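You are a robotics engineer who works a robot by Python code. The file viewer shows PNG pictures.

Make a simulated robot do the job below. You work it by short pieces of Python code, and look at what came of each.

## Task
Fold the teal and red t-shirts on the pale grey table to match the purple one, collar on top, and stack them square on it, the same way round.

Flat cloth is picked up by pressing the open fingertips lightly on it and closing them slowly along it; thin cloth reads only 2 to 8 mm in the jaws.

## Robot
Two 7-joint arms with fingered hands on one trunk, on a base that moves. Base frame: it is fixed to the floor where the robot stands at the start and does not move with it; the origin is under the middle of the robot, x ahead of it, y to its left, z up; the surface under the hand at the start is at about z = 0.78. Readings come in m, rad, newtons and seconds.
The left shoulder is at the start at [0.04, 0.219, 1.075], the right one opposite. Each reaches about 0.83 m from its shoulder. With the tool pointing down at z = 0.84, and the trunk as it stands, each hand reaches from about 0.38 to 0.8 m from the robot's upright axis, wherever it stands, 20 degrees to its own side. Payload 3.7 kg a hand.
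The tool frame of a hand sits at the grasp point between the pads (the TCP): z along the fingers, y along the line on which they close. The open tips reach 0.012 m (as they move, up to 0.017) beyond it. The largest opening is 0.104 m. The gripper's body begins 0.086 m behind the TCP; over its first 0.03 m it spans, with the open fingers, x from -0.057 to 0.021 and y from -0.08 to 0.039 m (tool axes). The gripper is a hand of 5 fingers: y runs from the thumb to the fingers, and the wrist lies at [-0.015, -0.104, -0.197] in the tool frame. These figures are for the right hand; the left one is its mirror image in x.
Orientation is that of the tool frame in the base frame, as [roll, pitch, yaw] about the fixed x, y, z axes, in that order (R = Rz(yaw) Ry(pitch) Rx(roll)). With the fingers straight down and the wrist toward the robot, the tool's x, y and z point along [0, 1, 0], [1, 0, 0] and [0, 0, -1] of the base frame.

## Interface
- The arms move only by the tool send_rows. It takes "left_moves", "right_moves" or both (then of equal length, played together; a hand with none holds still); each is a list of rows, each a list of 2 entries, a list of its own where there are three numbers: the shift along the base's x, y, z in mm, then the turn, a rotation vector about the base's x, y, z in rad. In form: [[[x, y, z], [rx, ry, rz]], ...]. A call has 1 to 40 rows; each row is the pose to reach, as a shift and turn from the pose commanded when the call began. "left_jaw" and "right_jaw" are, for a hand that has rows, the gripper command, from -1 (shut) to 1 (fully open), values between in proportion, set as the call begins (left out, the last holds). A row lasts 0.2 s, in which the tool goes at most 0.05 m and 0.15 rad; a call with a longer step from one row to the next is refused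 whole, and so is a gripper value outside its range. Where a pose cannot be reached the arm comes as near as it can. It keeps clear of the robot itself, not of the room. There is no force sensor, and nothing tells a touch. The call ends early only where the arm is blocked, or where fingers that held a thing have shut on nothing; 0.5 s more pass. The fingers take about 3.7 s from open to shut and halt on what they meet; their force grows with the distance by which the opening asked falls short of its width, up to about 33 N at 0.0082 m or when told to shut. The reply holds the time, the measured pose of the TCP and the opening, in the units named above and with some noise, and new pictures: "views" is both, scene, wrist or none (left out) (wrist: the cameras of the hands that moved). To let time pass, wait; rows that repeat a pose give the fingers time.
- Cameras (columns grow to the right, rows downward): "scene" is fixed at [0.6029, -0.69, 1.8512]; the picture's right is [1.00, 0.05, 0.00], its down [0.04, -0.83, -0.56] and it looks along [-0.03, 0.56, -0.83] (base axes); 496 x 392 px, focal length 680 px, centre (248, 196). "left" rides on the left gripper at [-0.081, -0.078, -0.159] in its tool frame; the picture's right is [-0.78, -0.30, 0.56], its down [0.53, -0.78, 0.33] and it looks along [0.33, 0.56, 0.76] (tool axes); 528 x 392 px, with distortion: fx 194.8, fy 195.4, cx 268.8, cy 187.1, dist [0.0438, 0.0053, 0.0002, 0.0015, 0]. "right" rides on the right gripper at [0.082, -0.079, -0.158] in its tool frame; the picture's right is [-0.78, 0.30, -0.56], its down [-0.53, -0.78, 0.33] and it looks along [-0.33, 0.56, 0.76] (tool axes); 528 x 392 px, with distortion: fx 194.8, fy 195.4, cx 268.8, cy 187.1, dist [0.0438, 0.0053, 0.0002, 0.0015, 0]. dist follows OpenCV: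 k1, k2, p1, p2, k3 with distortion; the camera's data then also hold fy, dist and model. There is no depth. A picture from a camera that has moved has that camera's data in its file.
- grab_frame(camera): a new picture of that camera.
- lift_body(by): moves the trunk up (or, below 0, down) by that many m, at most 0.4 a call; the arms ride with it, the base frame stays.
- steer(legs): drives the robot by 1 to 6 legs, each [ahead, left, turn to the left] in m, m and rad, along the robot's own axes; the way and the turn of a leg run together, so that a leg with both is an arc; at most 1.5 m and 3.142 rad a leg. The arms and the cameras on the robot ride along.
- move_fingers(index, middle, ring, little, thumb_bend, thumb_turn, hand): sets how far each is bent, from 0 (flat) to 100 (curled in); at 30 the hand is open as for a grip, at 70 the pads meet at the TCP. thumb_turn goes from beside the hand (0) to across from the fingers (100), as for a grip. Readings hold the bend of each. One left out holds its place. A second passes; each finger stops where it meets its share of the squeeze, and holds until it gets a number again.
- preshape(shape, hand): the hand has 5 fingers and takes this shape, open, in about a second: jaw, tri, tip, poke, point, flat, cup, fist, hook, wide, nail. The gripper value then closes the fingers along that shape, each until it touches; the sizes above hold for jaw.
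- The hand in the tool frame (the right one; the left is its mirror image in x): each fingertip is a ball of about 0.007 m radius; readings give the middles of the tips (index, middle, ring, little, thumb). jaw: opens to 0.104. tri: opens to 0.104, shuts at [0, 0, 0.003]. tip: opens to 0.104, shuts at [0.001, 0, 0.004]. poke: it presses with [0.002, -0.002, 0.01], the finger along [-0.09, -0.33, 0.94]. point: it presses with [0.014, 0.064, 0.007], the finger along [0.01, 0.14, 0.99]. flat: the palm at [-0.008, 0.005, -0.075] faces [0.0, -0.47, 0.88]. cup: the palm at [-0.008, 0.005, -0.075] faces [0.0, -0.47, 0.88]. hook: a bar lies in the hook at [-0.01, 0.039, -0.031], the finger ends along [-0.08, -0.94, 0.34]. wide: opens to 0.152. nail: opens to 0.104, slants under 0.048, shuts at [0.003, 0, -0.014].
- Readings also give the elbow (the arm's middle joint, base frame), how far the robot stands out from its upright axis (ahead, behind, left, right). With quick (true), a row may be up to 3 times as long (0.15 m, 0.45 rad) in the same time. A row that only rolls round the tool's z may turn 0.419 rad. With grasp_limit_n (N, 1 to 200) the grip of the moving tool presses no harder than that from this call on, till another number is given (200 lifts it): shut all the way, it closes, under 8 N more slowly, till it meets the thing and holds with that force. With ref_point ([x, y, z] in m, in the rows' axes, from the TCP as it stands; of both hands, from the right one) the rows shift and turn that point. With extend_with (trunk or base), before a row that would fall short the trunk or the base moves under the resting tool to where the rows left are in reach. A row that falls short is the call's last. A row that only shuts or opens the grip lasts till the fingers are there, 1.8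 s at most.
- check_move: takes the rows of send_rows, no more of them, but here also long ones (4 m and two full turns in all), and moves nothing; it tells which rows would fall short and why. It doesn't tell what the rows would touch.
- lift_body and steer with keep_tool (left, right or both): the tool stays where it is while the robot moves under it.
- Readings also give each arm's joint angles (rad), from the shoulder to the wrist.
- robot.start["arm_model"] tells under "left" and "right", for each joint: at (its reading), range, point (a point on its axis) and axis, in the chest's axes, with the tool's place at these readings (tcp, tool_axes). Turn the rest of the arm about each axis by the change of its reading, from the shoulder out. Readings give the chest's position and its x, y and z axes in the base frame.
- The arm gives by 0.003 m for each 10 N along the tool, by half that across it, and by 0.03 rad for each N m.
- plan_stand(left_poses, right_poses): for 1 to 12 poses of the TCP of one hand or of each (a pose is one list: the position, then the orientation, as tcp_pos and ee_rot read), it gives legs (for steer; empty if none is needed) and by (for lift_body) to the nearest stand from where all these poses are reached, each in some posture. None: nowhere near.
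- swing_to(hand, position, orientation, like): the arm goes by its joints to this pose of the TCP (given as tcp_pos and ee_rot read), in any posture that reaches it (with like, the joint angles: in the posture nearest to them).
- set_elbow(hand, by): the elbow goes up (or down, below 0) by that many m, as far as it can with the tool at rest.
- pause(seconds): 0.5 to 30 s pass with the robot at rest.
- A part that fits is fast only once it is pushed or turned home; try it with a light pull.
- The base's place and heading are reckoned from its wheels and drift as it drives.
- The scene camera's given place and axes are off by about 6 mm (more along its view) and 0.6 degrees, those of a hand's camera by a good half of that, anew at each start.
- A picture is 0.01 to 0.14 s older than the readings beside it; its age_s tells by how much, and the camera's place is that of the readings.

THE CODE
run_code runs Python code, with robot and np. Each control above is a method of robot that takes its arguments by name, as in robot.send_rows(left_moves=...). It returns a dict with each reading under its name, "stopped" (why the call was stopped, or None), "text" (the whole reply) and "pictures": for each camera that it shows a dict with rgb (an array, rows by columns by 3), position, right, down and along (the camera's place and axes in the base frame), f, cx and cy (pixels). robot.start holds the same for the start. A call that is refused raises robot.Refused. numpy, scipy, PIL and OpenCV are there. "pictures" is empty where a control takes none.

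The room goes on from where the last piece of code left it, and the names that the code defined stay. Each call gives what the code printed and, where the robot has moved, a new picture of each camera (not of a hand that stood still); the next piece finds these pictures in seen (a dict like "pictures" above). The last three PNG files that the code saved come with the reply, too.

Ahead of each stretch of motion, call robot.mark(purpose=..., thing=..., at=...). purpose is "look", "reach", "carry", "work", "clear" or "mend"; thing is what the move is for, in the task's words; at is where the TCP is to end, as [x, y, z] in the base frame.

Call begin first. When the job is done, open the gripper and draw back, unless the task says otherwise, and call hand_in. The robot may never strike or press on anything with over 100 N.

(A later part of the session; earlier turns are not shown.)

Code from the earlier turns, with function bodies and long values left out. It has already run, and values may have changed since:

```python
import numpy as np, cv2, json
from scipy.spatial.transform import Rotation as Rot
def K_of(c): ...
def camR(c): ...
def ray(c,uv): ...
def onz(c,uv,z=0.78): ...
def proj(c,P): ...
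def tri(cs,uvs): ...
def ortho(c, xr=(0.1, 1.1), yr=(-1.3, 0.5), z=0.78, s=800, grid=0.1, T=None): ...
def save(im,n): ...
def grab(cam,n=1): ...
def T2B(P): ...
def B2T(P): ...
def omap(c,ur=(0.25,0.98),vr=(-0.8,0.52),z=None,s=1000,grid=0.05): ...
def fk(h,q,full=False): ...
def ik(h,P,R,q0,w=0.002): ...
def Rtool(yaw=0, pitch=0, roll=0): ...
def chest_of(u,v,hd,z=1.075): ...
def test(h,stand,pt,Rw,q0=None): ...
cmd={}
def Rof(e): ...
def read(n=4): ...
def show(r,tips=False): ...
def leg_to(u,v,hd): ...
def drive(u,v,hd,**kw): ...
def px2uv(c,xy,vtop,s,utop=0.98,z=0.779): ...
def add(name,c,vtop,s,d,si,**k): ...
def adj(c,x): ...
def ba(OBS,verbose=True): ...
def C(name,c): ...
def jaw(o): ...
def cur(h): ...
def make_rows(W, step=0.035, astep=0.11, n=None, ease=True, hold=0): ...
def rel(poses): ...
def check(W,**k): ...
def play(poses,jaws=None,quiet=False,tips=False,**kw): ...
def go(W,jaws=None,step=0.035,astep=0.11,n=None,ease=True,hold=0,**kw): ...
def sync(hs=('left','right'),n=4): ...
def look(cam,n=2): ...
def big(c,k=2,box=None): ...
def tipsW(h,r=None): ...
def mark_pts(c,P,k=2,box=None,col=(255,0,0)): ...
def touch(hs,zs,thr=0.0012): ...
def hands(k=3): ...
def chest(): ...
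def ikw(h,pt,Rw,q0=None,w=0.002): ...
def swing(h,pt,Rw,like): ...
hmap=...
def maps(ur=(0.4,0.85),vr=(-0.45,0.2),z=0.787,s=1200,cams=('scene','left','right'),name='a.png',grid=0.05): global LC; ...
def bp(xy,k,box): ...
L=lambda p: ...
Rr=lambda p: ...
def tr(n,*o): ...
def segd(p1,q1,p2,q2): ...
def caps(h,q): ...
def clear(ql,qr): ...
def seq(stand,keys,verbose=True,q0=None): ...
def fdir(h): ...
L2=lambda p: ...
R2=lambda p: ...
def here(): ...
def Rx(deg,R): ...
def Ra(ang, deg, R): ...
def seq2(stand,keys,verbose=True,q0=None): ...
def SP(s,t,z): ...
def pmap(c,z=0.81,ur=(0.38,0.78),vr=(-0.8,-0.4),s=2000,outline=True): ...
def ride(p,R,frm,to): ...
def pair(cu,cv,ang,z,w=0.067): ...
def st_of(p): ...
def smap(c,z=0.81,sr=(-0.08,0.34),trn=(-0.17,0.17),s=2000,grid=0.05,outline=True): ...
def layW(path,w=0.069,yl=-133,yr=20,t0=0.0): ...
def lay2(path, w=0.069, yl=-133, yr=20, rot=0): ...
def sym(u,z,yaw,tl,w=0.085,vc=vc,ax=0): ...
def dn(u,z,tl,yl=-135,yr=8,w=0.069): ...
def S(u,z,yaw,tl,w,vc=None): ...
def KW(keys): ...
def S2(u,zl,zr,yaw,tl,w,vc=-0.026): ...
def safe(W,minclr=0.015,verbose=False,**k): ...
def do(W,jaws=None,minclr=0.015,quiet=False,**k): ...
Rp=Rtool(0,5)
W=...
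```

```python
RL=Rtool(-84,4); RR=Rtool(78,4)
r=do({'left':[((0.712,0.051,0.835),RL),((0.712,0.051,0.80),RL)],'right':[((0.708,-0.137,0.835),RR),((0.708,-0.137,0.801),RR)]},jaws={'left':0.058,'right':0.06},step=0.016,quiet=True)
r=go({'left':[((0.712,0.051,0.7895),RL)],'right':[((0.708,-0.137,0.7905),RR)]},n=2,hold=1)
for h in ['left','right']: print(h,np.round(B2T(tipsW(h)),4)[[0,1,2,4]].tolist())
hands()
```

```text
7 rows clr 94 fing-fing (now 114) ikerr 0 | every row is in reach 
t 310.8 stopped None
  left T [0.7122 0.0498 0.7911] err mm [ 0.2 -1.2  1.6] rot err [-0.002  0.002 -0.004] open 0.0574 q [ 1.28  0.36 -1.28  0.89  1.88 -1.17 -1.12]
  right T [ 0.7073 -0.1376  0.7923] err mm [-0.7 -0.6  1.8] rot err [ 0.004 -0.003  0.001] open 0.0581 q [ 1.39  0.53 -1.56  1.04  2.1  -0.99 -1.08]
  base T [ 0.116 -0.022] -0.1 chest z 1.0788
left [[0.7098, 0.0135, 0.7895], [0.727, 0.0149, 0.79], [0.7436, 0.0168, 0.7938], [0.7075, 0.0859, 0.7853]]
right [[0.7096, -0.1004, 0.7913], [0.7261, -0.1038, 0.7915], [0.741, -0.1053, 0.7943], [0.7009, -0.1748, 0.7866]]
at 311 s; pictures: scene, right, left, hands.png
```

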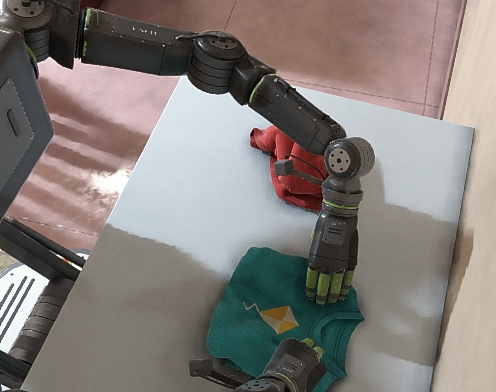

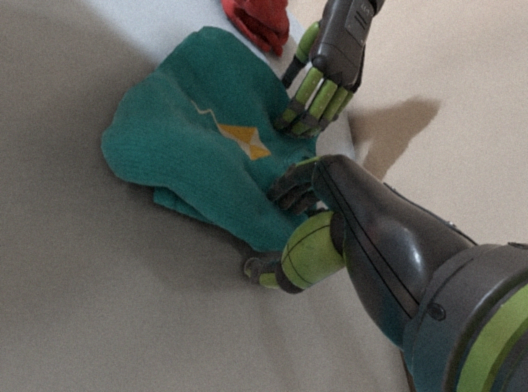

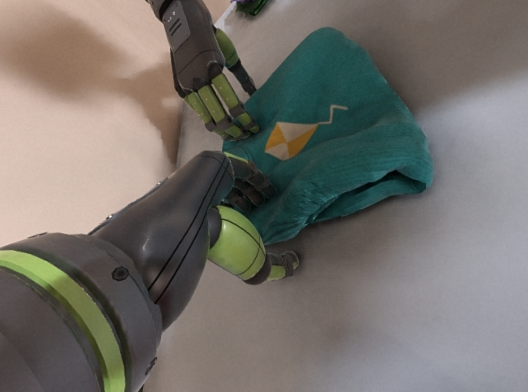

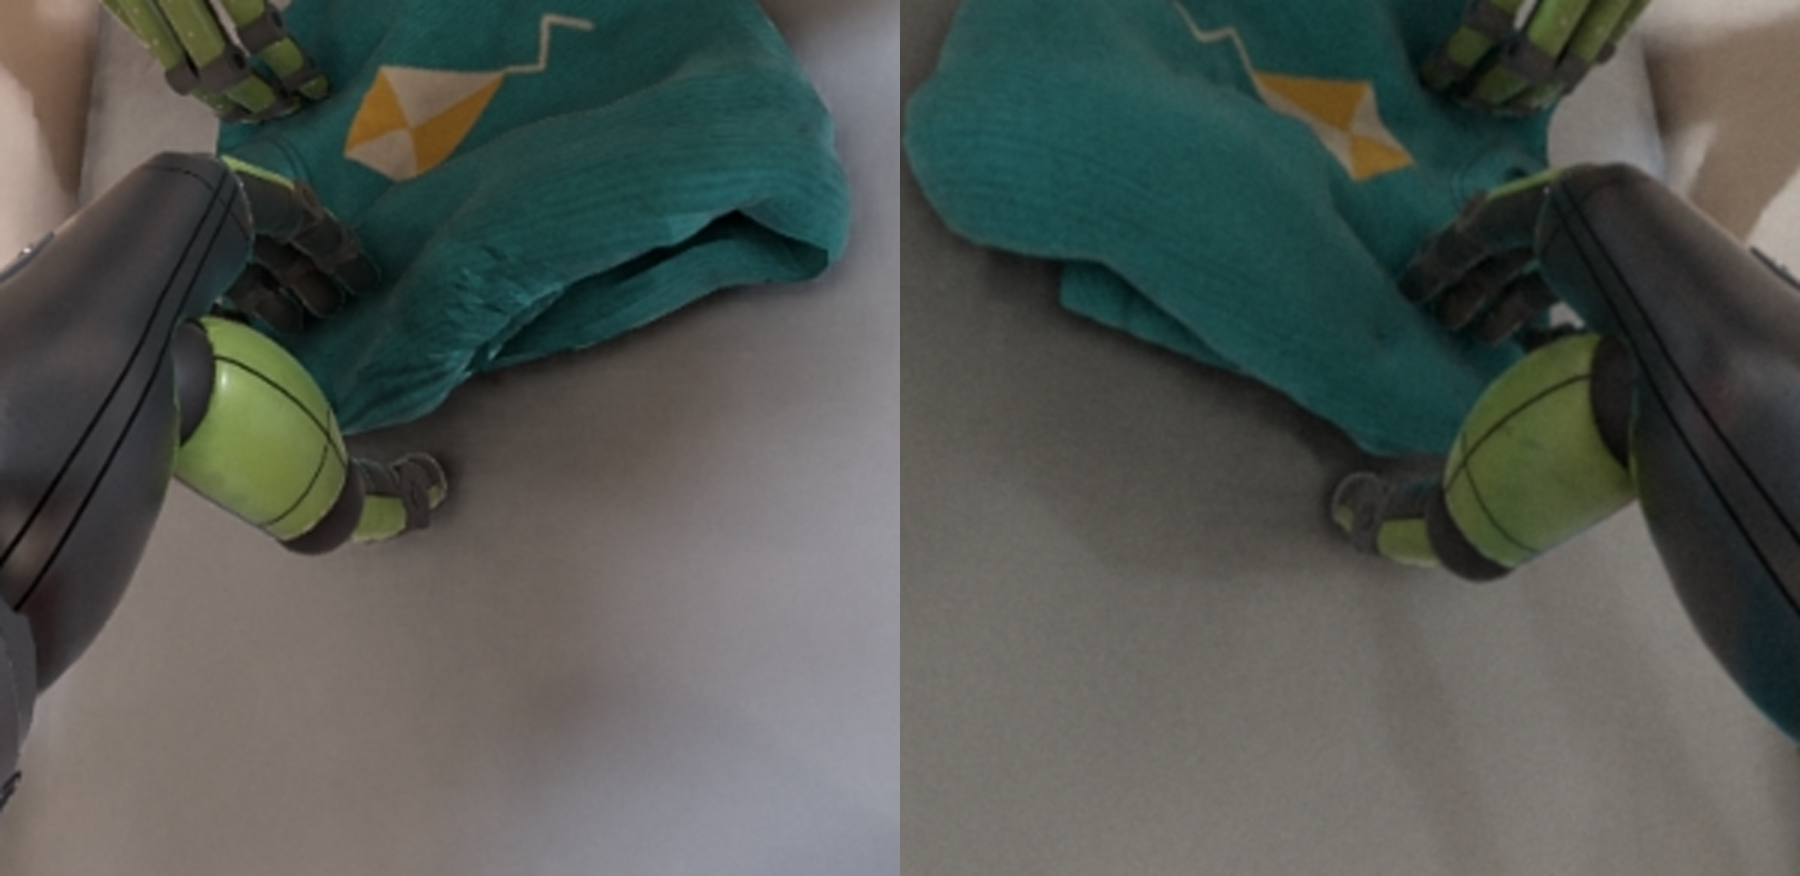

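```python
def close_steps(ends,openings,hold=1):
    st={h:(cur(h).copy(),cmd[h][1]) for h in ends}; n=len(openings)
    for i,o in enumerate(openings):
        f=(i+1)/n; W={}
        for h,(p,R) in ends.items():
            Ri=Rot.from_rotvec(f*Rot.from_matrix(R@st[h][1].T).as_rotvec()).as_matrix()@st[h][1]
            W[h]=[(tuple(st[h][0]+f*(np.array(p)-st[h][0])),Ri)]
        r=go(W,jaws={h:(o[h] if isinstance(o,dict) else o) for h in ends},n=1,hold=hold if i==n-1 else 0,quiet=True)
        print(i,round(r['time_s'],1) if 'time_s' in r else '',{h:(r[h+'_opening'],round((r[h+'_tcp_pos'][2]-cmd[h][0][2])*1000,1)) for h in ends},r['stopped'])
    return r
r=close_steps({'left':((0.714,0.028,0.7895),Rtool(-84,10)),'right':((0.712,-0.112,0.7905),Rtool(78,10))},[0.04,0.02,0.0],hold=2)
robot.mark(purpose='carry',thing='teal t-shirt',at=T2B(SP(0.145,0.07,0.83)).tolist())
r=do({'left':[((0.712,0.027,0.845),Ra(-4,8,Rtool(-84,8)))],'right':[((0.71,-0.112,0.845),Ra(-4,8,Rtool(78,8)))]},step=0.014)
hands()
```

```text
0 311.6 {'left': (0.0449, np.float64(1.7)), 'right': (0.0462, np.float64(2.9))} None
1 312.4 {'left': (0.0185, np.float64(1.8)), 'right': (0.0221, np.float64(1.3))} None
2 313.6 {'left': (0.0066, np.float64(1.6)), 'right': (0.0056, np.float64(2.4))} None
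5 rows clr 54 fing-fing (now 62) ikerr 0 | every row is in reach 
t 315.5 stopped None
  left T [0.7124 0.0261 0.8451] err mm [ 0.4 -0.9  0.1] rot err [-0.001 -0.001 -0.001] open 0.0046 q [ 1.31  0.45 -1.26  1.14  1.84 -1.03 -1.02]
  right T [ 0.7096 -0.1125  0.8448] err mm [-0.4 -0.5 -0.2] rot err [-0.001 -0.002 -0.002] open 0.0003 q [ 1.46  0.6  -1.56  1.26  2.05 -0.84 -0.99]
  base T [ 0.116 -0.022] -0.1 chest z 1.0777
at 316 s; pictures: scene, right, left, hands.png
```

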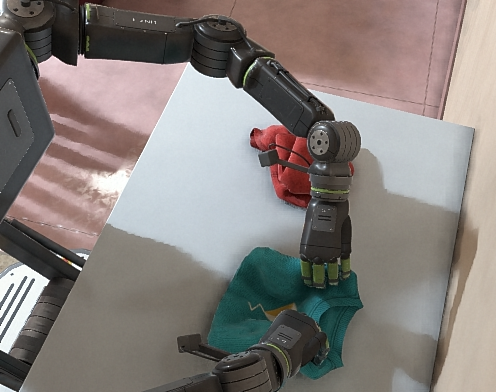

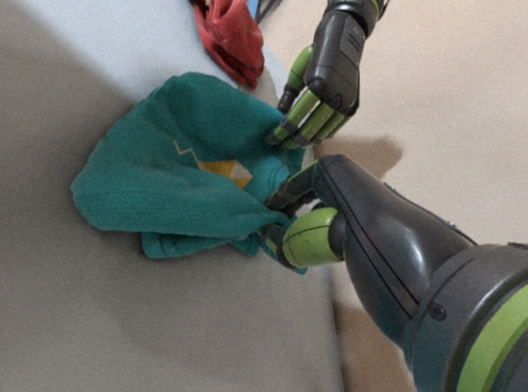

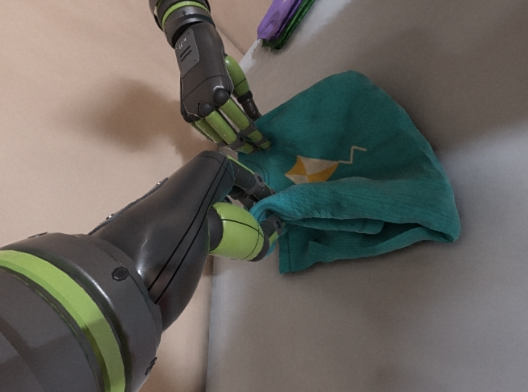

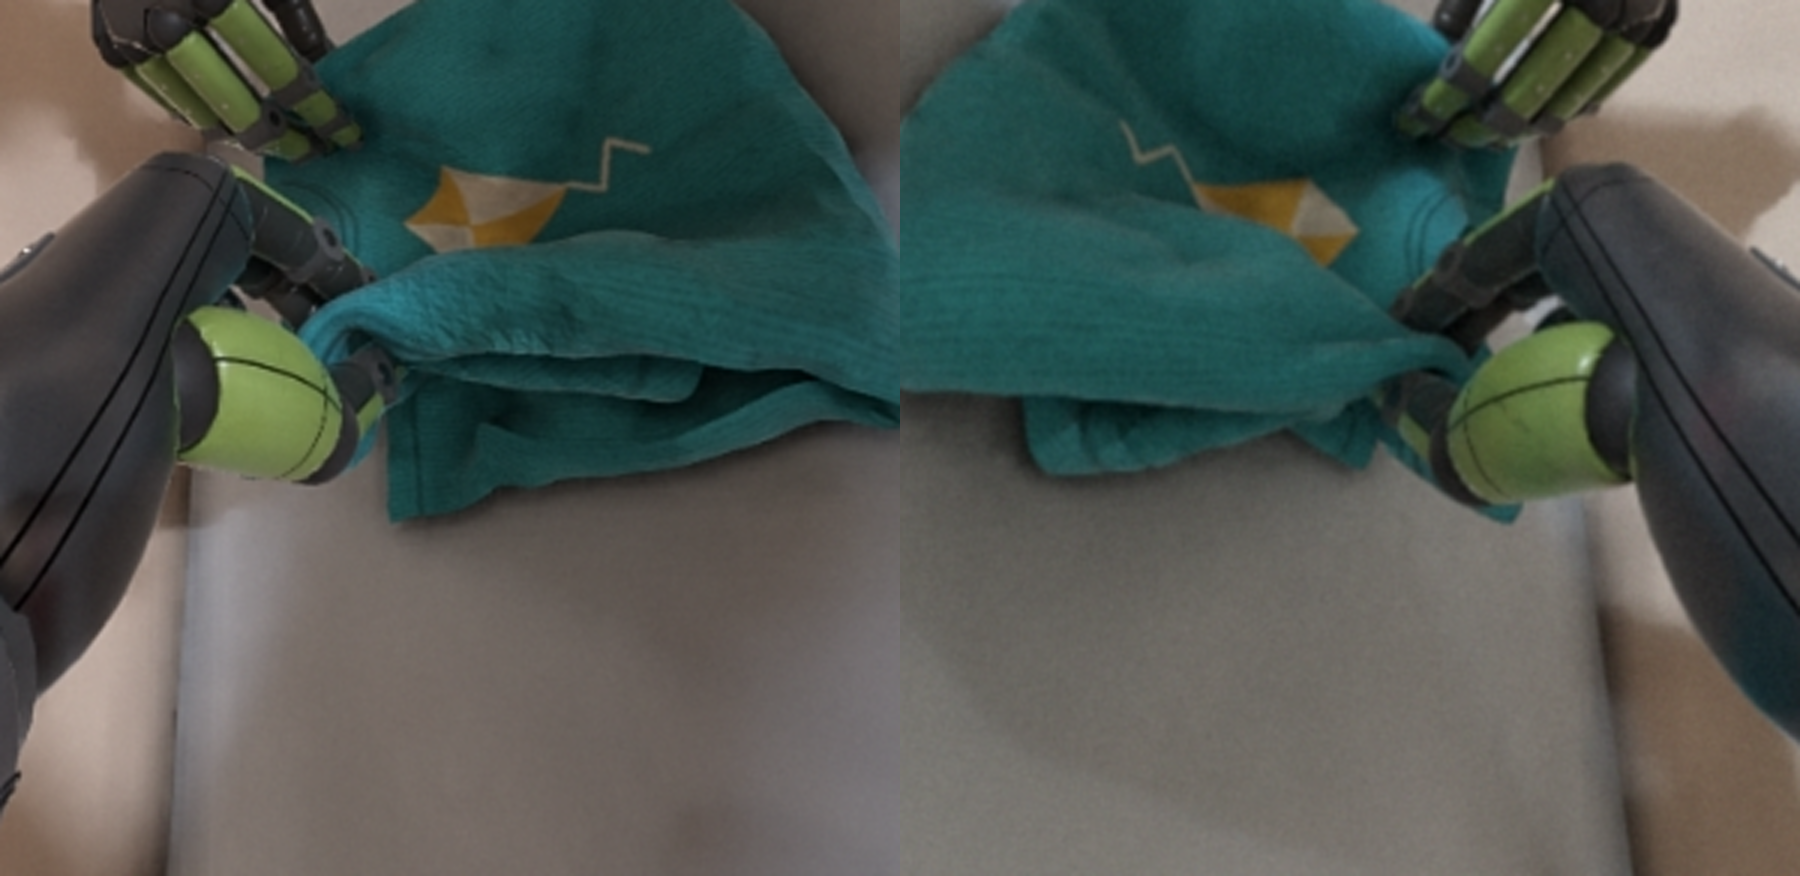

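```python
maps((0.5,0.84),(-0.21,0.13),z=0.785,s=2000,cams=('left','right'),grid=0.02)
save(np.hstack([big(LC['left'],5,(240,170,470,290)),big(LC['right'],5,(110,170,340,290))]),'l.png')
print(B2T(LC['left']['position']),B2T(LC['right']['position']))
for h in ['left','right']: print(h,np.round(B2T(tipsW(h)),4)[[0,1,2,4]].tolist())
```

```text
[0.604 0.12  0.978] [ 0.59  -0.188  0.978]
left [[0.7069, 0.0104, 0.8411], [0.7233, 0.0196, 0.8447], [0.7402, 0.0249, 0.8483], [0.7073, 0.0252, 0.8456]]
right [[0.7066, -0.0979, 0.8398], [0.7218, -0.1047, 0.8422], [0.7379, -0.1179, 0.8479], [0.7052, -0.1139, 0.8439]]
at 319 s; pictures: a.png
```

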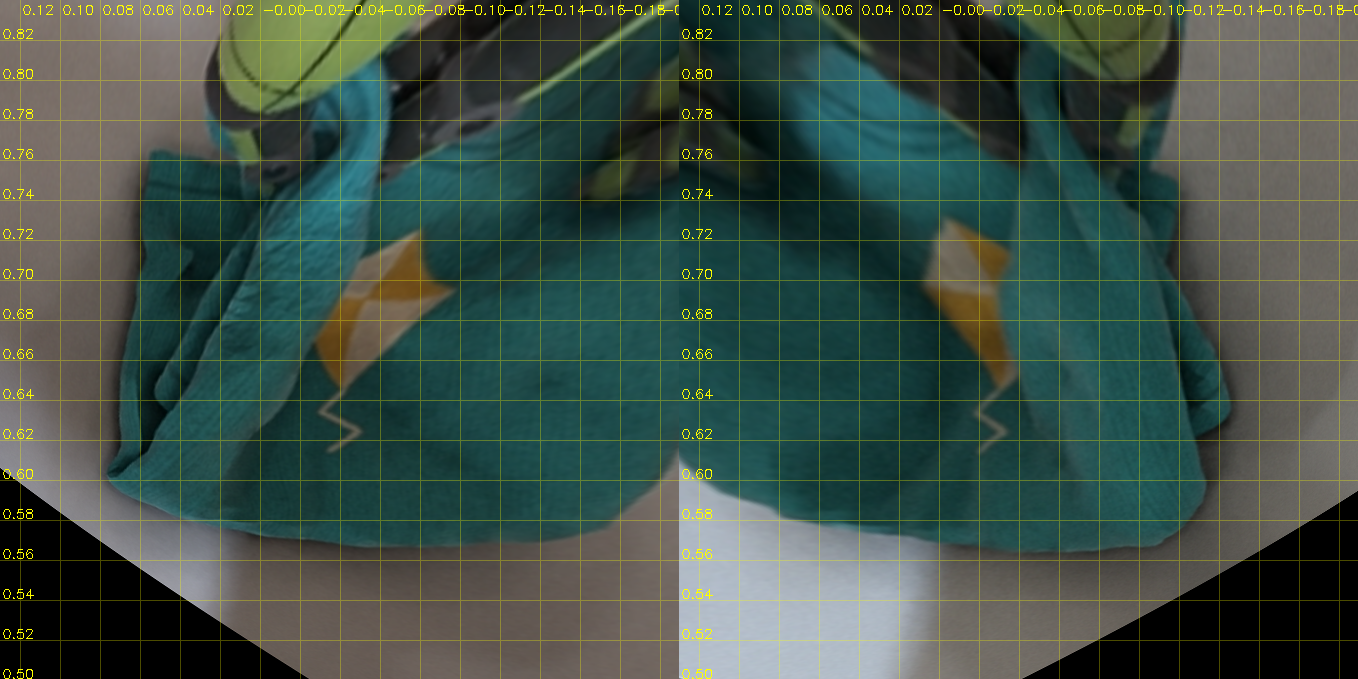

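```python
robot.mark(purpose='mend',thing='teal t-shirt',at=T2B((0.652,0.05,0.79)).tolist())
r=do({'left':[((0.713,0.024,0.802),Rtool(-84,6))],'right':[((0.711,-0.11,0.802),Rtool(78,6))]},step=0.016,quiet=True)
r=go({'left':[((0.713,0.03,0.803),Rtool(-84,6))],'right':[((0.711,-0.116,0.803),Rtool(78,6))]},jaws={'left':0.045,'right':0.045},n=1,hold=2,quiet=True)
RL=Rtool(-88,2); RR=Rtool(82,2)
r=do({'left':[((0.71,0.04,0.845),Rtool(-85,4)),((0.66,0.052,0.865),RL)],'right':[((0.708,-0.126,0.845),Rtool(79,4)),((0.652,-0.13,0.865),RR)]},step=0.022,jaws={'left':0.062,'right':0.062})
```

```text
4 rows clr 45 fing-fing (now 54) ikerr 0 | every row is in reach 
6 rows clr 61 fing-fing (now 56) ikerr 0 | every row is in reach 
t 324.0 stopped None
  left T [0.6603 0.0511 0.8655] err mm [ 0.3 -0.9  0.5] rot err [-0.002  0.002 -0.002] open 0.0604 q [ 1.38  0.52 -1.3   1.27  1.87 -1.23 -0.88]
  right T [ 0.6514 -0.1306  0.8647] err mm [-0.6 -0.6 -0.3] rot err [-0.     0.002 -0.   ] open 0.0604 q [ 1.57  0.67 -1.62  1.4   2.08 -1.02 -0.86]
  base T [ 0.116 -0.022] -0.1 chest z 1.0757
at 324 s; pictures: scene, right, left
```

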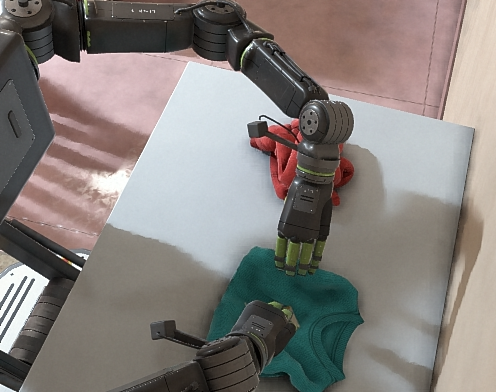

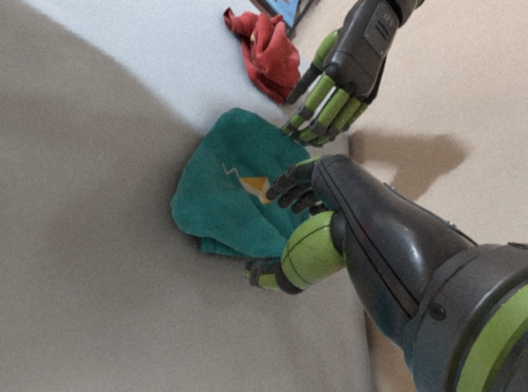

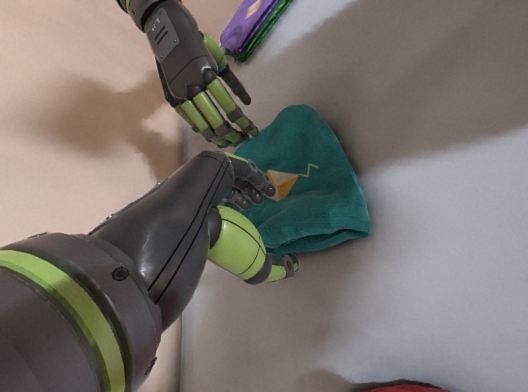

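```python
maps((0.5,0.84),(-0.21,0.13),z=0.79,s=2000)
hands()
print(B2T(LC['left']['position']),B2T(LC['right']['position']))
```

```text
[0.579 0.135 1.022] [ 0.559 -0.199  1.022]
at 324 s; pictures: a.png, hands.png
```

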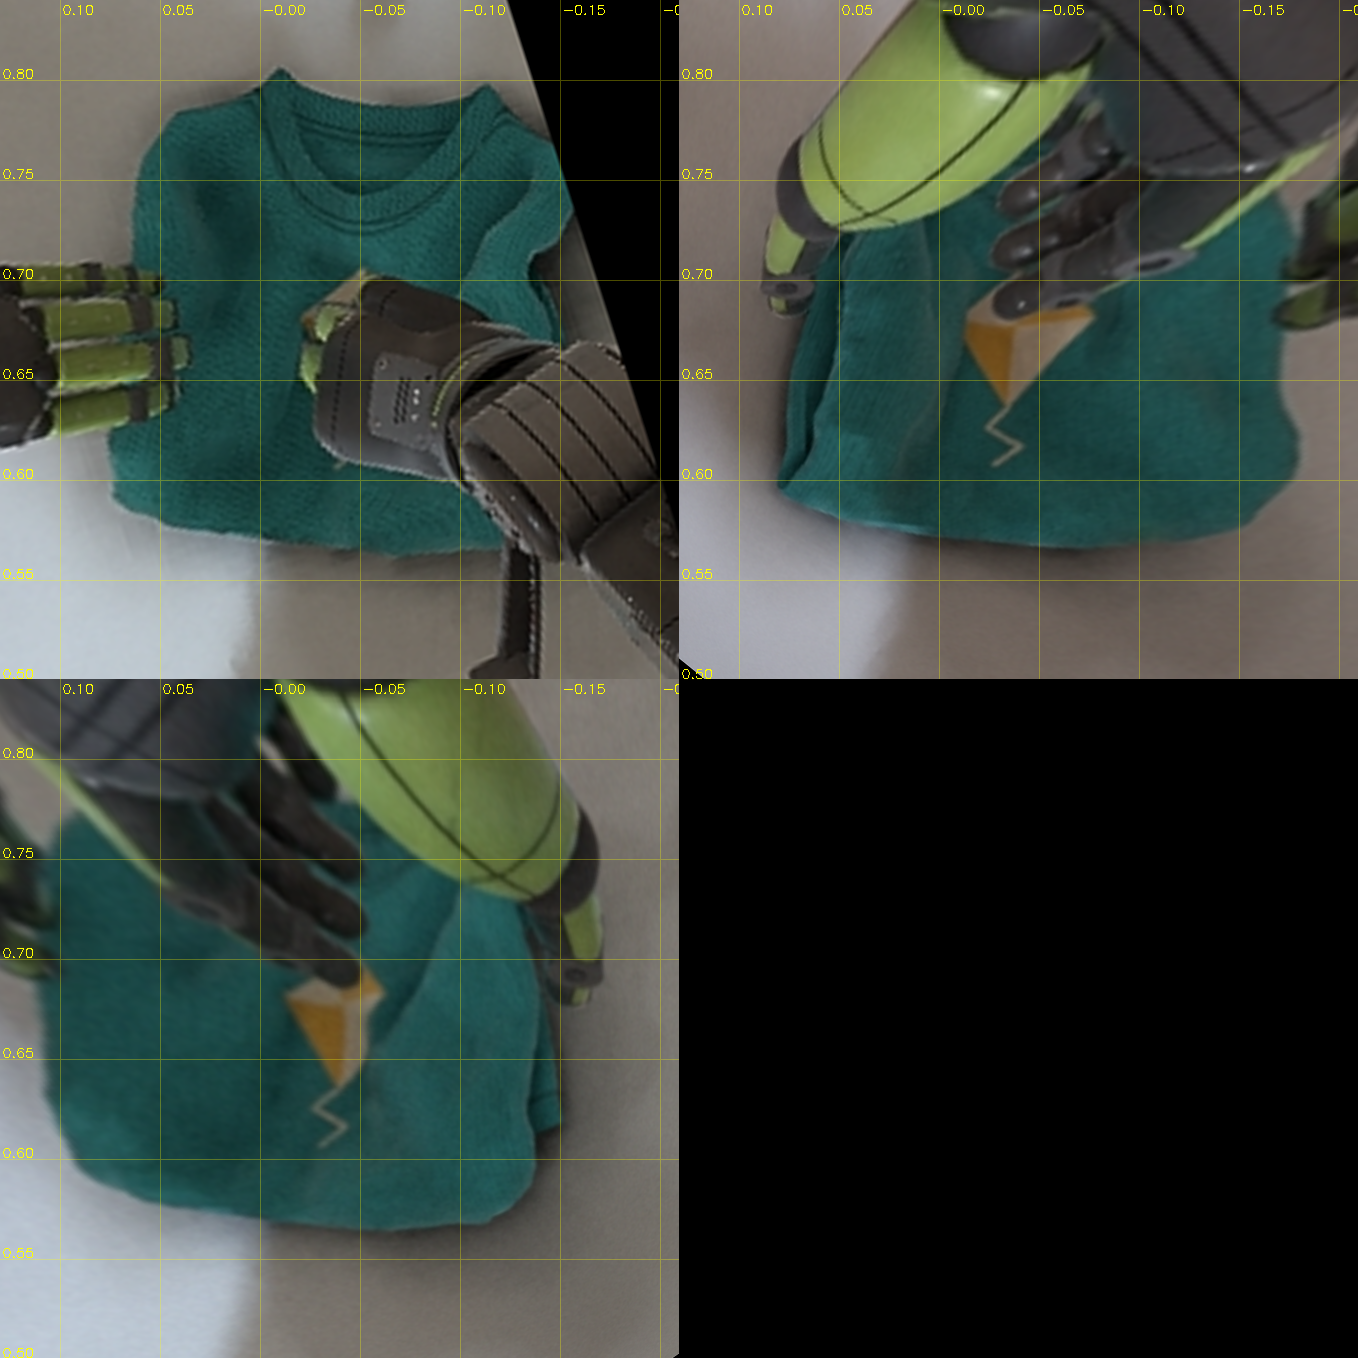

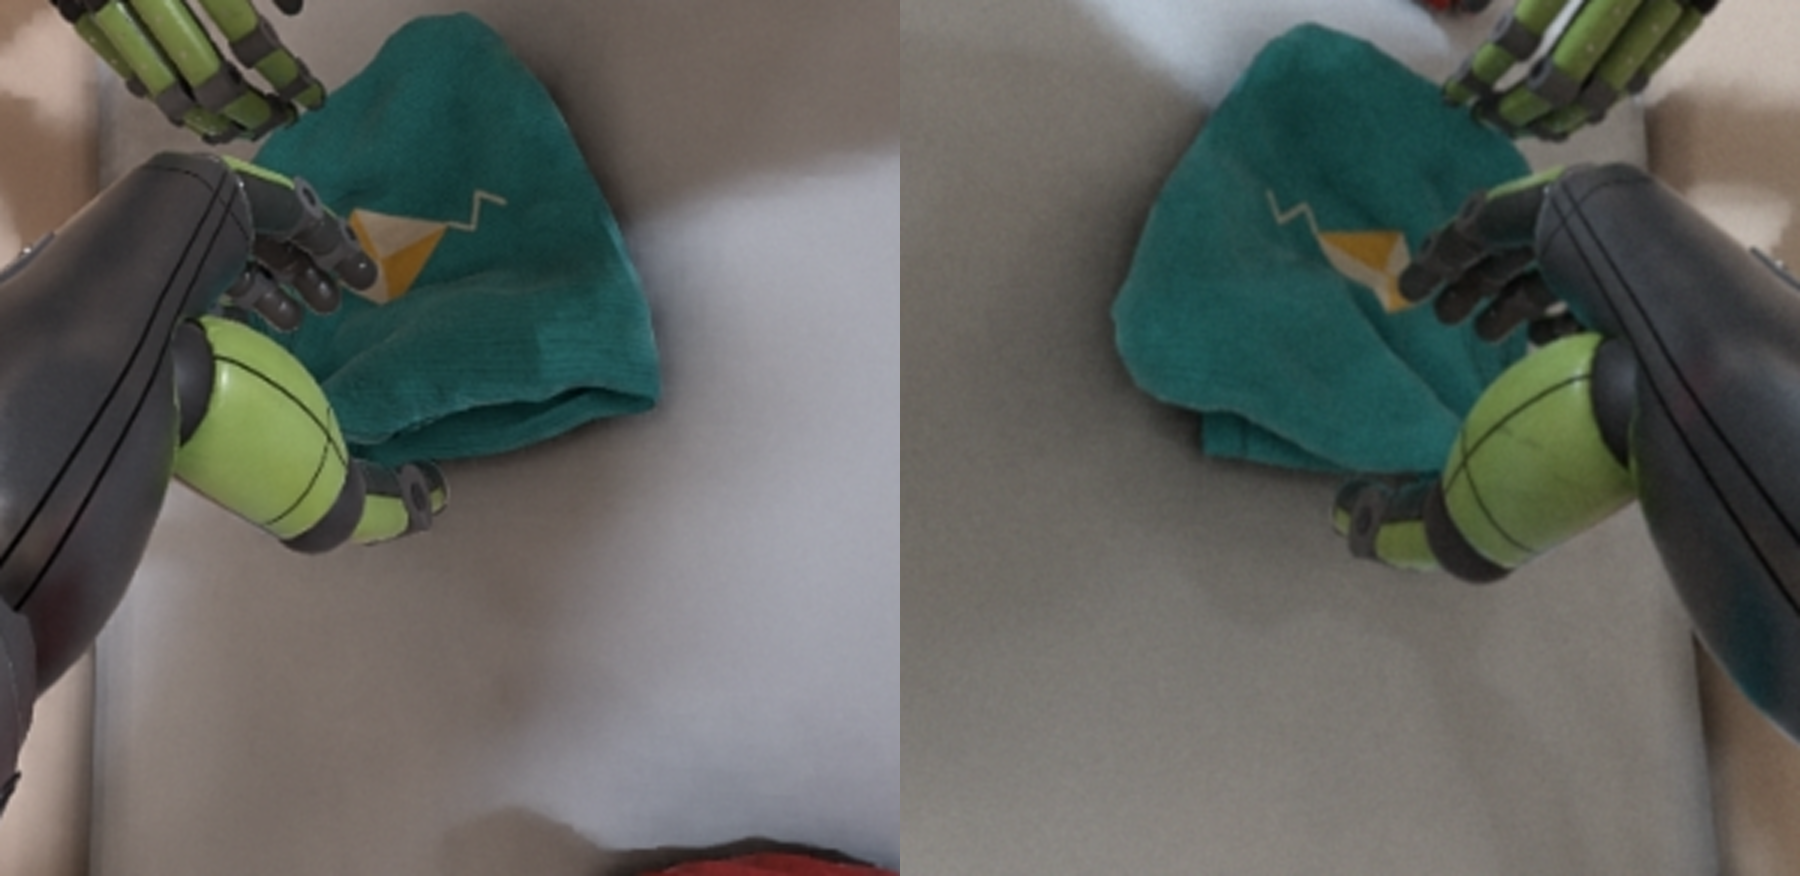

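```python
vm=-0.03
print('reopen')
ka=[sym(0.75,0.80,72,0,0.085,-0.046),sym(0.72,0.87,74,6,0.085,-0.044),sym(0.66,0.92,76,15,0.085,-0.04),sym(0.60,0.94,78,25,0.085,-0.035)]
o=seq2(here(),ka,verbose=False); print(o[:3])
for ub in (-0.05,-0.1):
    kb=[sym(0.60+ub-0.116,0.94,78,25,0.085,-0.035),sym(0.42,0.90,80,40,0.085),sym(0.39,0.85,80,52,0.085),sym(0.38,0.83,80,58,0.085)]
    print(ub,seq2((ub,-0.022,0,1.075),kb,q0=o[3])[:3])
print('edge grip')
def Redge(h,tl,yaw=12,roll=20,ax=0):
    sg=1 if h=='left' else -1
    return Ra(ax,tl,Ra(ax-90*sg,roll,Rtool(ax-sg*yaw,0)))
def E(u,z,tl,w=0.062,vc=-0.03,ax=0,**k):
    a=np.radians(ax); d=np.array([-np.sin(a),np.cos(a)])*w
    return [((u+d[0],vc+d[1],z),Redge('left',tl,ax=ax,**k)),((u-d[0],vc-d[1],z),Redge('right',tl,ax=ax,**k))]
for ub in (-0.2,-0.28):
    o=seq2((ub,-0.03,0,1.075),[E(0.27,0.85,40),E(0.29,0.785,40),E(0.36,0.93,20),E(0.42,1.04,0)],q0=o[3]); print(ub,o[:3])
print('lay')
def ES(s,z,tl,w=0.062,t0=0,**k):
    p=SP(s,t0,z); return E(p[0],z,tl,w,p[1],15,**k)
print(seq2((0.09,-0.38,-15,1.075),[ES(-0.02,1.05,0),ES(0.02,1.0,0),ES(0.10,0.96,-8),ES(0.165,0.90,-15),ES(0.195,0.85,-20)],q0=o[3])[:3])
```

```text
reopen
(np.float64(0.0001), np.float64(0.068), np.float64(1.014))
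 l e=0 q=[ 1.5  0.8 -1.3  2.   1.3 -1.  -0.3] el=[0.22 0.41 1.06] r e=0 q=[ 1.7  0.9 -1.7  2.   1.5 -0.8 -0.3] el=[ 0.2  -0.48  1.11] clr=68 fing-fing
 l e=0 q=[ 1.3  0.9 -1.3  2.2  0.9 -0.8 -0.2] el=[0.19 0.43 1.02] r e=0 q=[ 1.5  1.  -1.6  2.2  0.9 -0.7 -0.1] el=[ 0.18 -0.49  1.06] clr=67 fing-fing
 l e=0 q=[ 0.9  0.9 -1.3  2.4  0.2 -0.8 -0. ] el=[0.15 0.44 0.96] r e=0 q=[ 1.1  1.  -1.5  2.4  0.2 -0.7  0.1] el=[ 0.15 -0.5   1.  ] clr=67 fing-fing
 l e=0 q=[ 0.7  0.9 -1.3  2.4 -0.  -0.8  0. ] el=[0.13 0.44 0.93] r e=0 q=[ 0.9  1.  -1.5  2.4 -0.1 -0.7  0.2] el=[ 0.13 -0.5   0.97] clr=67 fing-fing
-0.05 (np.float64(0.0001), np.float64(0.067), np.float64(0.929))
 l e=0 q=[ 1.5  0.8 -1.3  2.   1.3 -1.  -0.3] el=[0.17 0.41 1.06] r e=0 q=[ 1.7  0.9 -1.7  2.   1.5 -0.8 -0.3] el=[ 0.15 -0.48  1.11] clr=68 fing-fing
 l e=0 q=[ 1.3  0.8 -1.3  2.   1.  -0.8 -0.3] el=[0.16 0.42 1.02] r e=0 q=[ 1.5  0.9 -1.6  2.   1.  -0.6 -0.2] el=[ 0.15 -0.48  1.07] clr=67 fing-fing
 l e=0 q=[ 1.   0.9 -1.3  2.2  0.4 -0.7 -0.1] el=[0.12 0.43 0.96] r e=0 q=[ 1.1  1.  -1.5  2.2  0.3 -0.6  0. ] el=[ 0.12 -0.49  0.99] clr=67 fing-fing
 l e=0 q=[ 0.8  0.9 -1.2  2.2  0.1 -0.7 -0.1] el=[0.1  0.43 0.93] r e=0 q=[ 0.9  1.  -1.4  2.2  0.  -0.6  0.1] el=[ 0.1  -0.49  0.96] clr=67 fing-fing
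-0.1 (np.float64(0.0001), np.float64(0.067), np.float64(0.927))
edge grip
 l e=0 q=[ 0.   0.3 -0.4  2.3  0.1 -0.8  0.3] el=[-0.13  0.26  0.77] r e=0 q=[ 0.1  0.3 -0.4  2.3  0.  -0.8  0.4] el=[-0.12 -0.34  0.78] clr=59 cam-cam
 l e=0 q=[-0.   0.3 -0.4  2.1  0.1 -0.5  0.3] el=[-0.15  0.26  0.77] r e=0 q=[ 0.   0.3 -0.4  2.1  0.  -0.5  0.4] el=[-0.14 -0.34  0.77] clr=59 cam-cam
 l e=0 q=[ 0.7  0.2 -0.3  2.   0.4 -1.4  0.4] el=[0.04 0.24 0.84] r e=0 q=[ 0.7  0.3 -0.4  2.   0.4 -1.4  0.5] el=[ 0.05 -0.32  0.85] clr=59 cam-cam
 l e=0 q=[ 1.2  0.1 -0.3  1.3  0.6 -1.7  0.4] el=[0.14 0.2  0.99] r e=0 q=[ 1.2  0.1 -0.3  1.3  0.7 -1.7  0.4] el=[ 0.14 -0.27  0.99] clr=59 cam-cam
-0.2 (np.float64(0.0001), np.float64(0.059), np.float64(0.766))
 l e=0 q=[ 0.2  0.2 -0.4  2.   0.2 -0.7  0.2] el=[-0.15  0.25  0.78] r e=0 q=[ 0.3  0.2 -0.4  2.   0.2 -0.7  0.3] el=[-0.15 -0.32  0.78] clr=59 cam-cam
 l e=0 q=[ 0.2  0.2 -0.4  1.8  0.2 -0.5  0.2] el=[-0.16  0.25  0.78] r e=0 q=[ 0.2  0.2 -0.4  1.8  0.2 -0.5  0.2] el=[-0.15 -0.32  0.78] clr=59 cam-cam
 l e=0 q=[ 0.8  0.1 -0.3  1.6  0.5 -1.2  0.3] el=[0.   0.23 0.87] r e=0 q=[ 0.8  0.2 -0.4  1.6  0.5 -1.2  0.3] el=[ 0.   -0.3   0.88] clr=59 cam-cam
 l e=0 q=[ 1.5 -0.  -0.3  0.8  0.6 -1.4  0.2] el=[0.08 0.18 1.06] r e=0 q=[ 1.5  0.  -0.3  0.8  0.6 -1.4  0.2] el=[ 0.08 -0.25  1.06] clr=59 cam-cam
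-0.28 (np.float64(0.0001), np.float64(0.059), np.float64(0.775))
lay
 l e=0 q=[ 1.8  0.1 -1.3  2.   1.1 -2.   2.2] el=[ 0.48 -0.25  1.16] r e=0 q=[ 1.1  0.6 -0.1  1.8  1.5 -2.   0.2] el=[ 0.26 -0.83  0.96] clr=59 cam-cam
 l e=0 q=[ 1.7  0.2 -1.4  2.   1.  -1.8  2.2] el=[ 0.49 -0.22  1.13] r e=0 q=[ 1.   0.5 -0.2  1.7  1.4 -1.8  0.1] el=[ 0.26 -0.81  0.94] clr=59 cam-cam
 l e=0 q=[ 1.6  0.4 -1.4  1.9  1.  -1.6  1.9] el=[ 0.5  -0.16  1.09] r e=0 q=[ 1.1  0.4 -0.4  1.4  1.2 -1.8  0. ] el=[ 0.31 -0.78  0.96] clr=59 cam-cam
 l e=0 q=[ 1.5  0.4 -1.4  1.7  1.  -1.4  1.7] el=[ 0.5  -0.14  1.05] r e=0 q=[ 1.2  0.2 -0.5  0.9  1.1 -1.7 -0.2] el=[ 0.35 -0.73  0.99] clr=59 cam-cam
 l e=0 q=[ 1.4  0.5 -1.4  1.5  1.1 -1.3  1.6] el=[ 0.49 -0.13  1.03] r e=1 q=[ 1.4 -0.  -0.6  0.2  1.1 -1.5 -0.5] el=[ 0.38 -0.67  1.05] clr=58 cam-cam
(np.float64(0.0007), np.float64(0.058), np.float64(0.938))
at 324 s; pictures: none, as the robot has not moved
```

```python
robot.mark(purpose='mend',thing='teal t-shirt',at=T2B((0.752,0.042,0.796)).tolist())
RL=Rtool(-76,2); RR=Rtool(68,2)
r=do({'left':[((0.752,0.045,0.85),RL)],'right':[((0.742,-0.137,0.85),RR)]},step=0.028,jaws={'left':0.042,'right':0.042})
hmap(0.805)
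```

```text
5 rows clr 81 fing-fing (now 79) ikerr 0 | every row is in reach 
t 325.6 stopped None
  left T [0.7524 0.0446 0.8504] err mm [ 0.4 -0.4  0.4] rot err [ 0.002  0.004 -0.001] open 0.0416 q [ 1.42  0.26 -1.3   0.72  1.85 -1.21 -0.99]
  right T [ 0.7409 -0.1364  0.8502] err mm [-1.1  0.6  0.2] rot err [0.003 0.003 0.002] open 0.0426 q [ 1.52  0.48 -1.59  0.98  2.05 -1.01 -0.84]
  base T [ 0.116 -0.022] -0.1 chest z 1.078
at 326 s; pictures: scene, right, left, hmap.png
```

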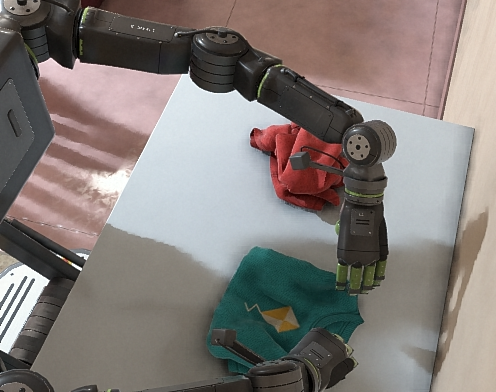

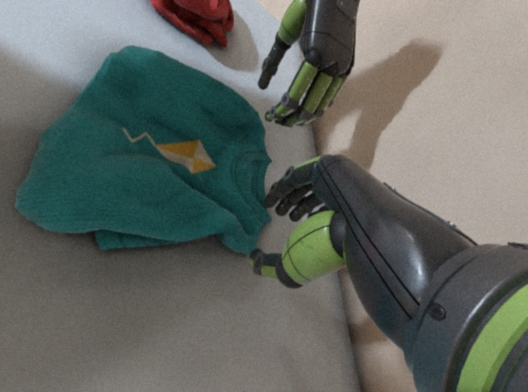

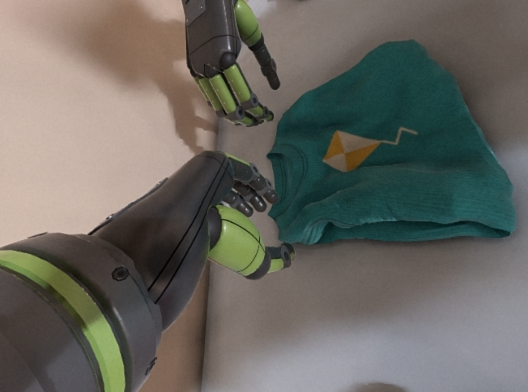

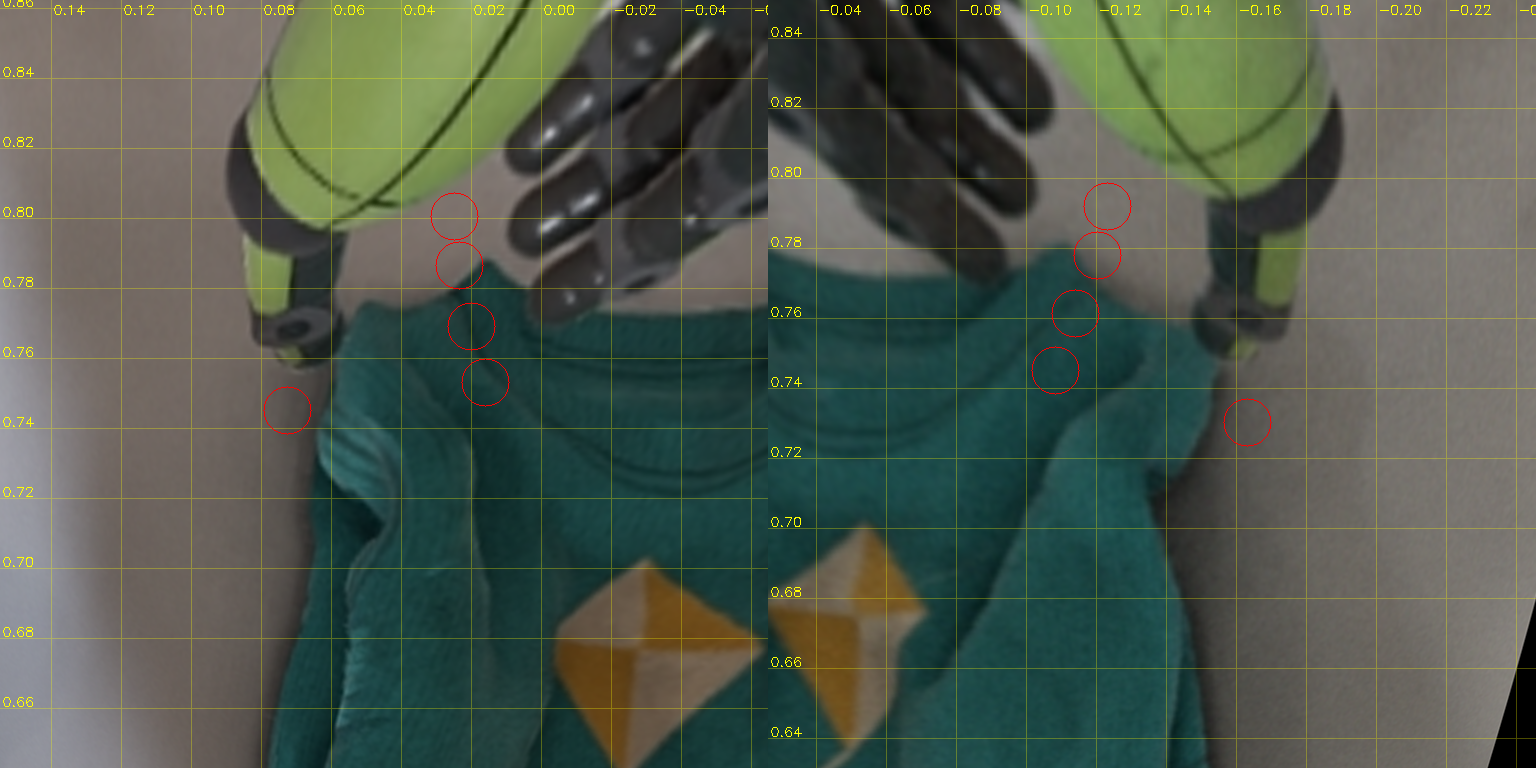

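```python
RL=Rtool(-76,0); RR=Rtool(68,0)
r=do({'left':[((0.751,0.045,0.7945),RL)],'right':[((0.742,-0.136,0.7955),RR)]},step=0.016,quiet=True)
r=close_steps({'left':((0.752,0.036,0.7945),RL),'right':((0.745,-0.127,0.7955),RR)},[0.02,0.0],hold=2)
r=do({'left':[((0.742,0.034,0.845),Ra(0,4,RL))],'right':[((0.735,-0.125,0.845),Ra(0,4,RR))]},step=0.016)
hands()
```

```text
5 rows clr 84 fing-fing (now 87) ikerr 0 | every row is in reach 
0 328.6 {'left': (0.0155, np.float64(-0.4)), 'right': (0.0175, np.float64(-0.6))} None
1 329.9 {'left': (0.0053, np.float64(-0.4)), 'right': (0.0092, np.float64(0.1))} None
5 rows clr 62 fing-fing (now 66) ikerr 0 | every row is in reach 
t 331.6 stopped None
  left T [0.7425 0.0343 0.8444] err mm [ 0.5  0.3 -0.6] rot err [-0.003  0.001 -0.003] open 0.0043 q [ 1.41  0.33 -1.35  0.92  1.79 -1.1  -0.88]
  right T [ 0.7346 -0.1251  0.8444] err mm [-0.4 -0.1 -0.6] rot err [0.003 0.006 0.   ] open 0.0083 q [ 1.55  0.5  -1.67  1.11  2.   -0.9  -0.76]
  base T [ 0.116 -0.022] -0.1 chest z 1.078
at 332 s; pictures: scene, right, left, hands.png
```

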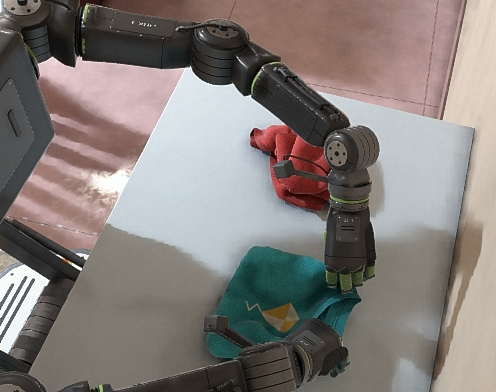

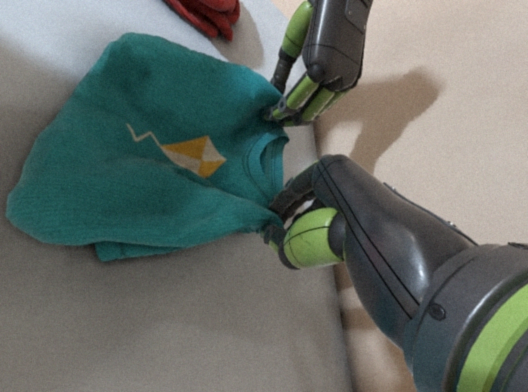

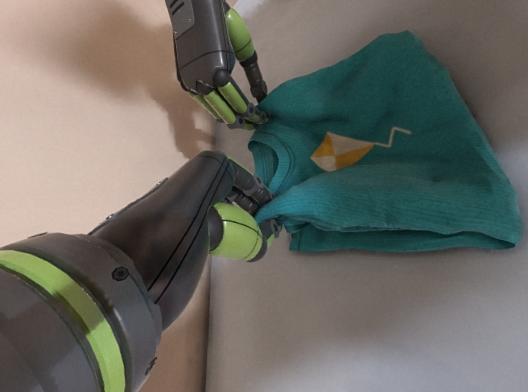

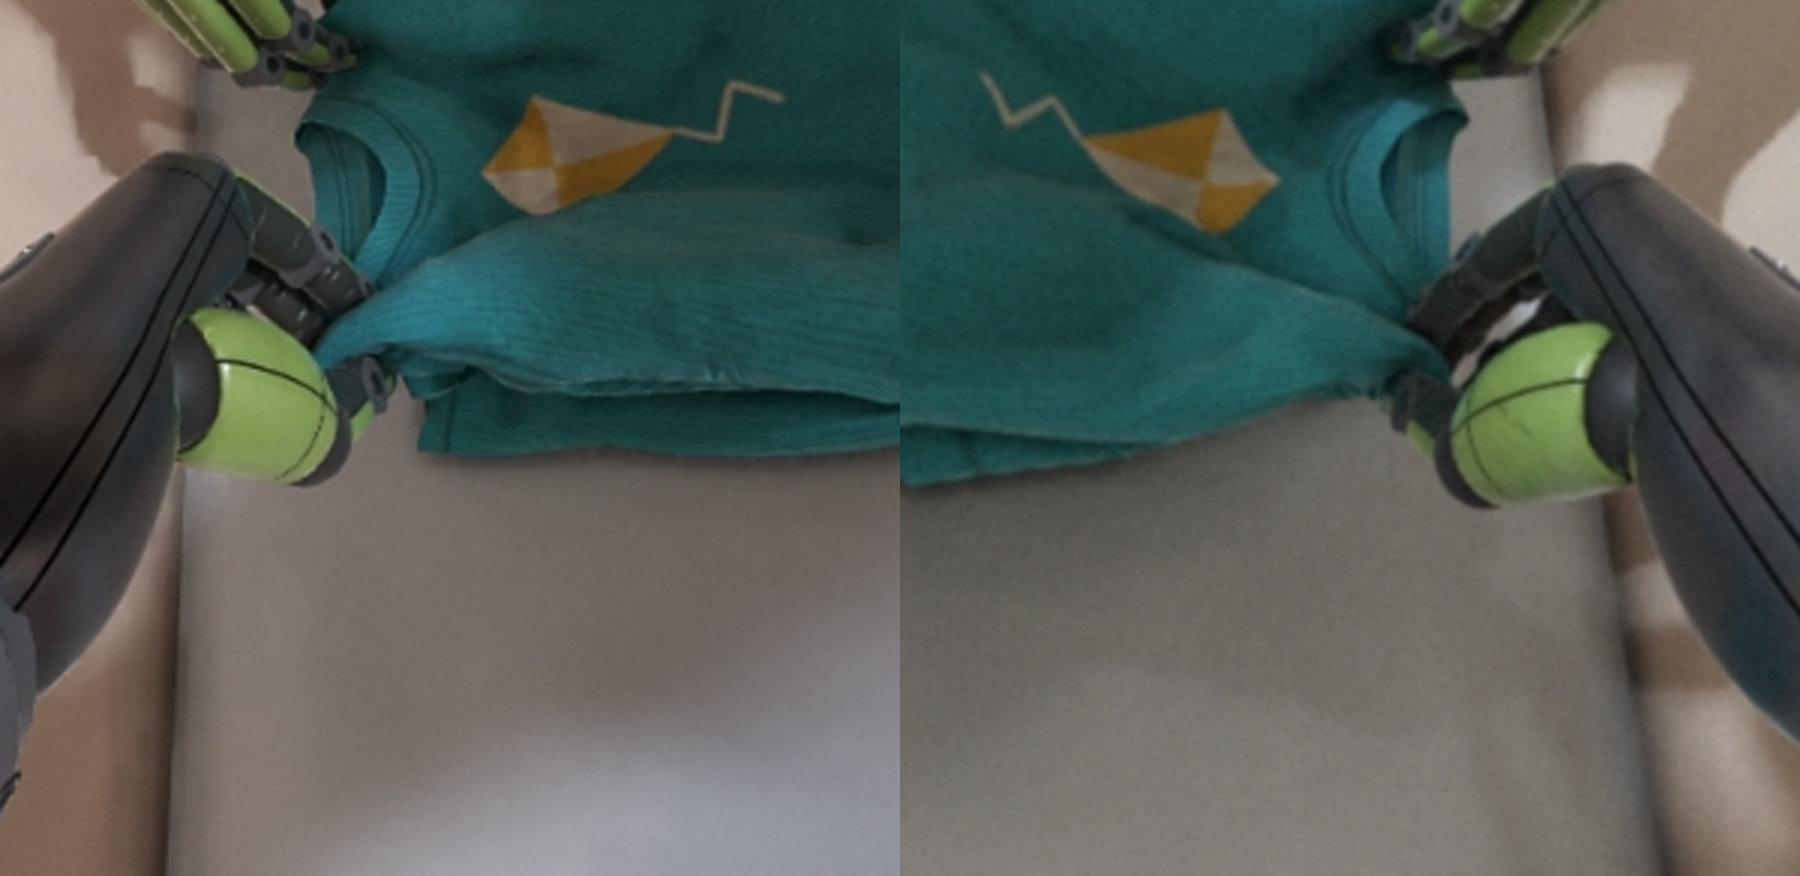

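```python
robot.mark(purpose='mend',thing='teal t-shirt',at=T2B((0.36,0.055,0.83)).tolist())
ka=[sym(0.705,0.895,74,10,0.08,-0.043,-3),sym(0.665,0.928,76,18,0.08,-0.04,-3)]
r=do(KW(ka),step=0.025,quiet=True)
r=drive(-0.05,-0.022,0)
kb=[sym(0.44,0.905,78,34,0.08,-0.03,-3),sym(0.39,0.865,80,48,0.08,-0.026,-3),sym(0.365,0.835,80,58,0.08,-0.024,-3)]
r=do(KW(kb),step=0.025,astep=0.10)
```

```text
6 rows clr 59 fing-fing (now 62) ikerr 0 | every row is in reach 
t 337.3 stopped None
  left T [0.5    0.0416 0.9281] err mm [0. 0. 0.] rot err [0. 0. 0.] open 0.0043 q [ 1.51  0.65 -1.37  1.62  1.59 -0.96 -0.54]
  right T [ 0.4905 -0.1182  0.928 ] err mm [0. 0. 0.] rot err [0. 0. 0.] open 0.0036 q [ 1.78  0.76 -1.74  1.72  1.7  -0.74 -0.43]
  base T [-0.058 -0.025] 0.3 chest z 1.0776
9 rows clr 57 fing-fing (now 59) ikerr 0 | every row is in reach 
t 340.0 stopped None
  left T [0.3687 0.0559 0.8349] err mm [-0.5  0.  -0.1] rot err [ 0.     0.006 -0.001] open 0.004 q [ 0.81  0.99 -1.35  2.39 -0.03 -0.69  0.04]
  right T [ 0.3605 -0.1037  0.8346] err mm [-0.3  0.2 -0.4] rot err [ 0.001  0.003 -0.005] open 0.003 q [ 1.16  0.95 -1.79  2.44 -0.27 -0.93  0.42]
  base T [-0.058 -0.025] 0.3 chest z 1.0767
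at 340 s; pictures: scene, right, left
```

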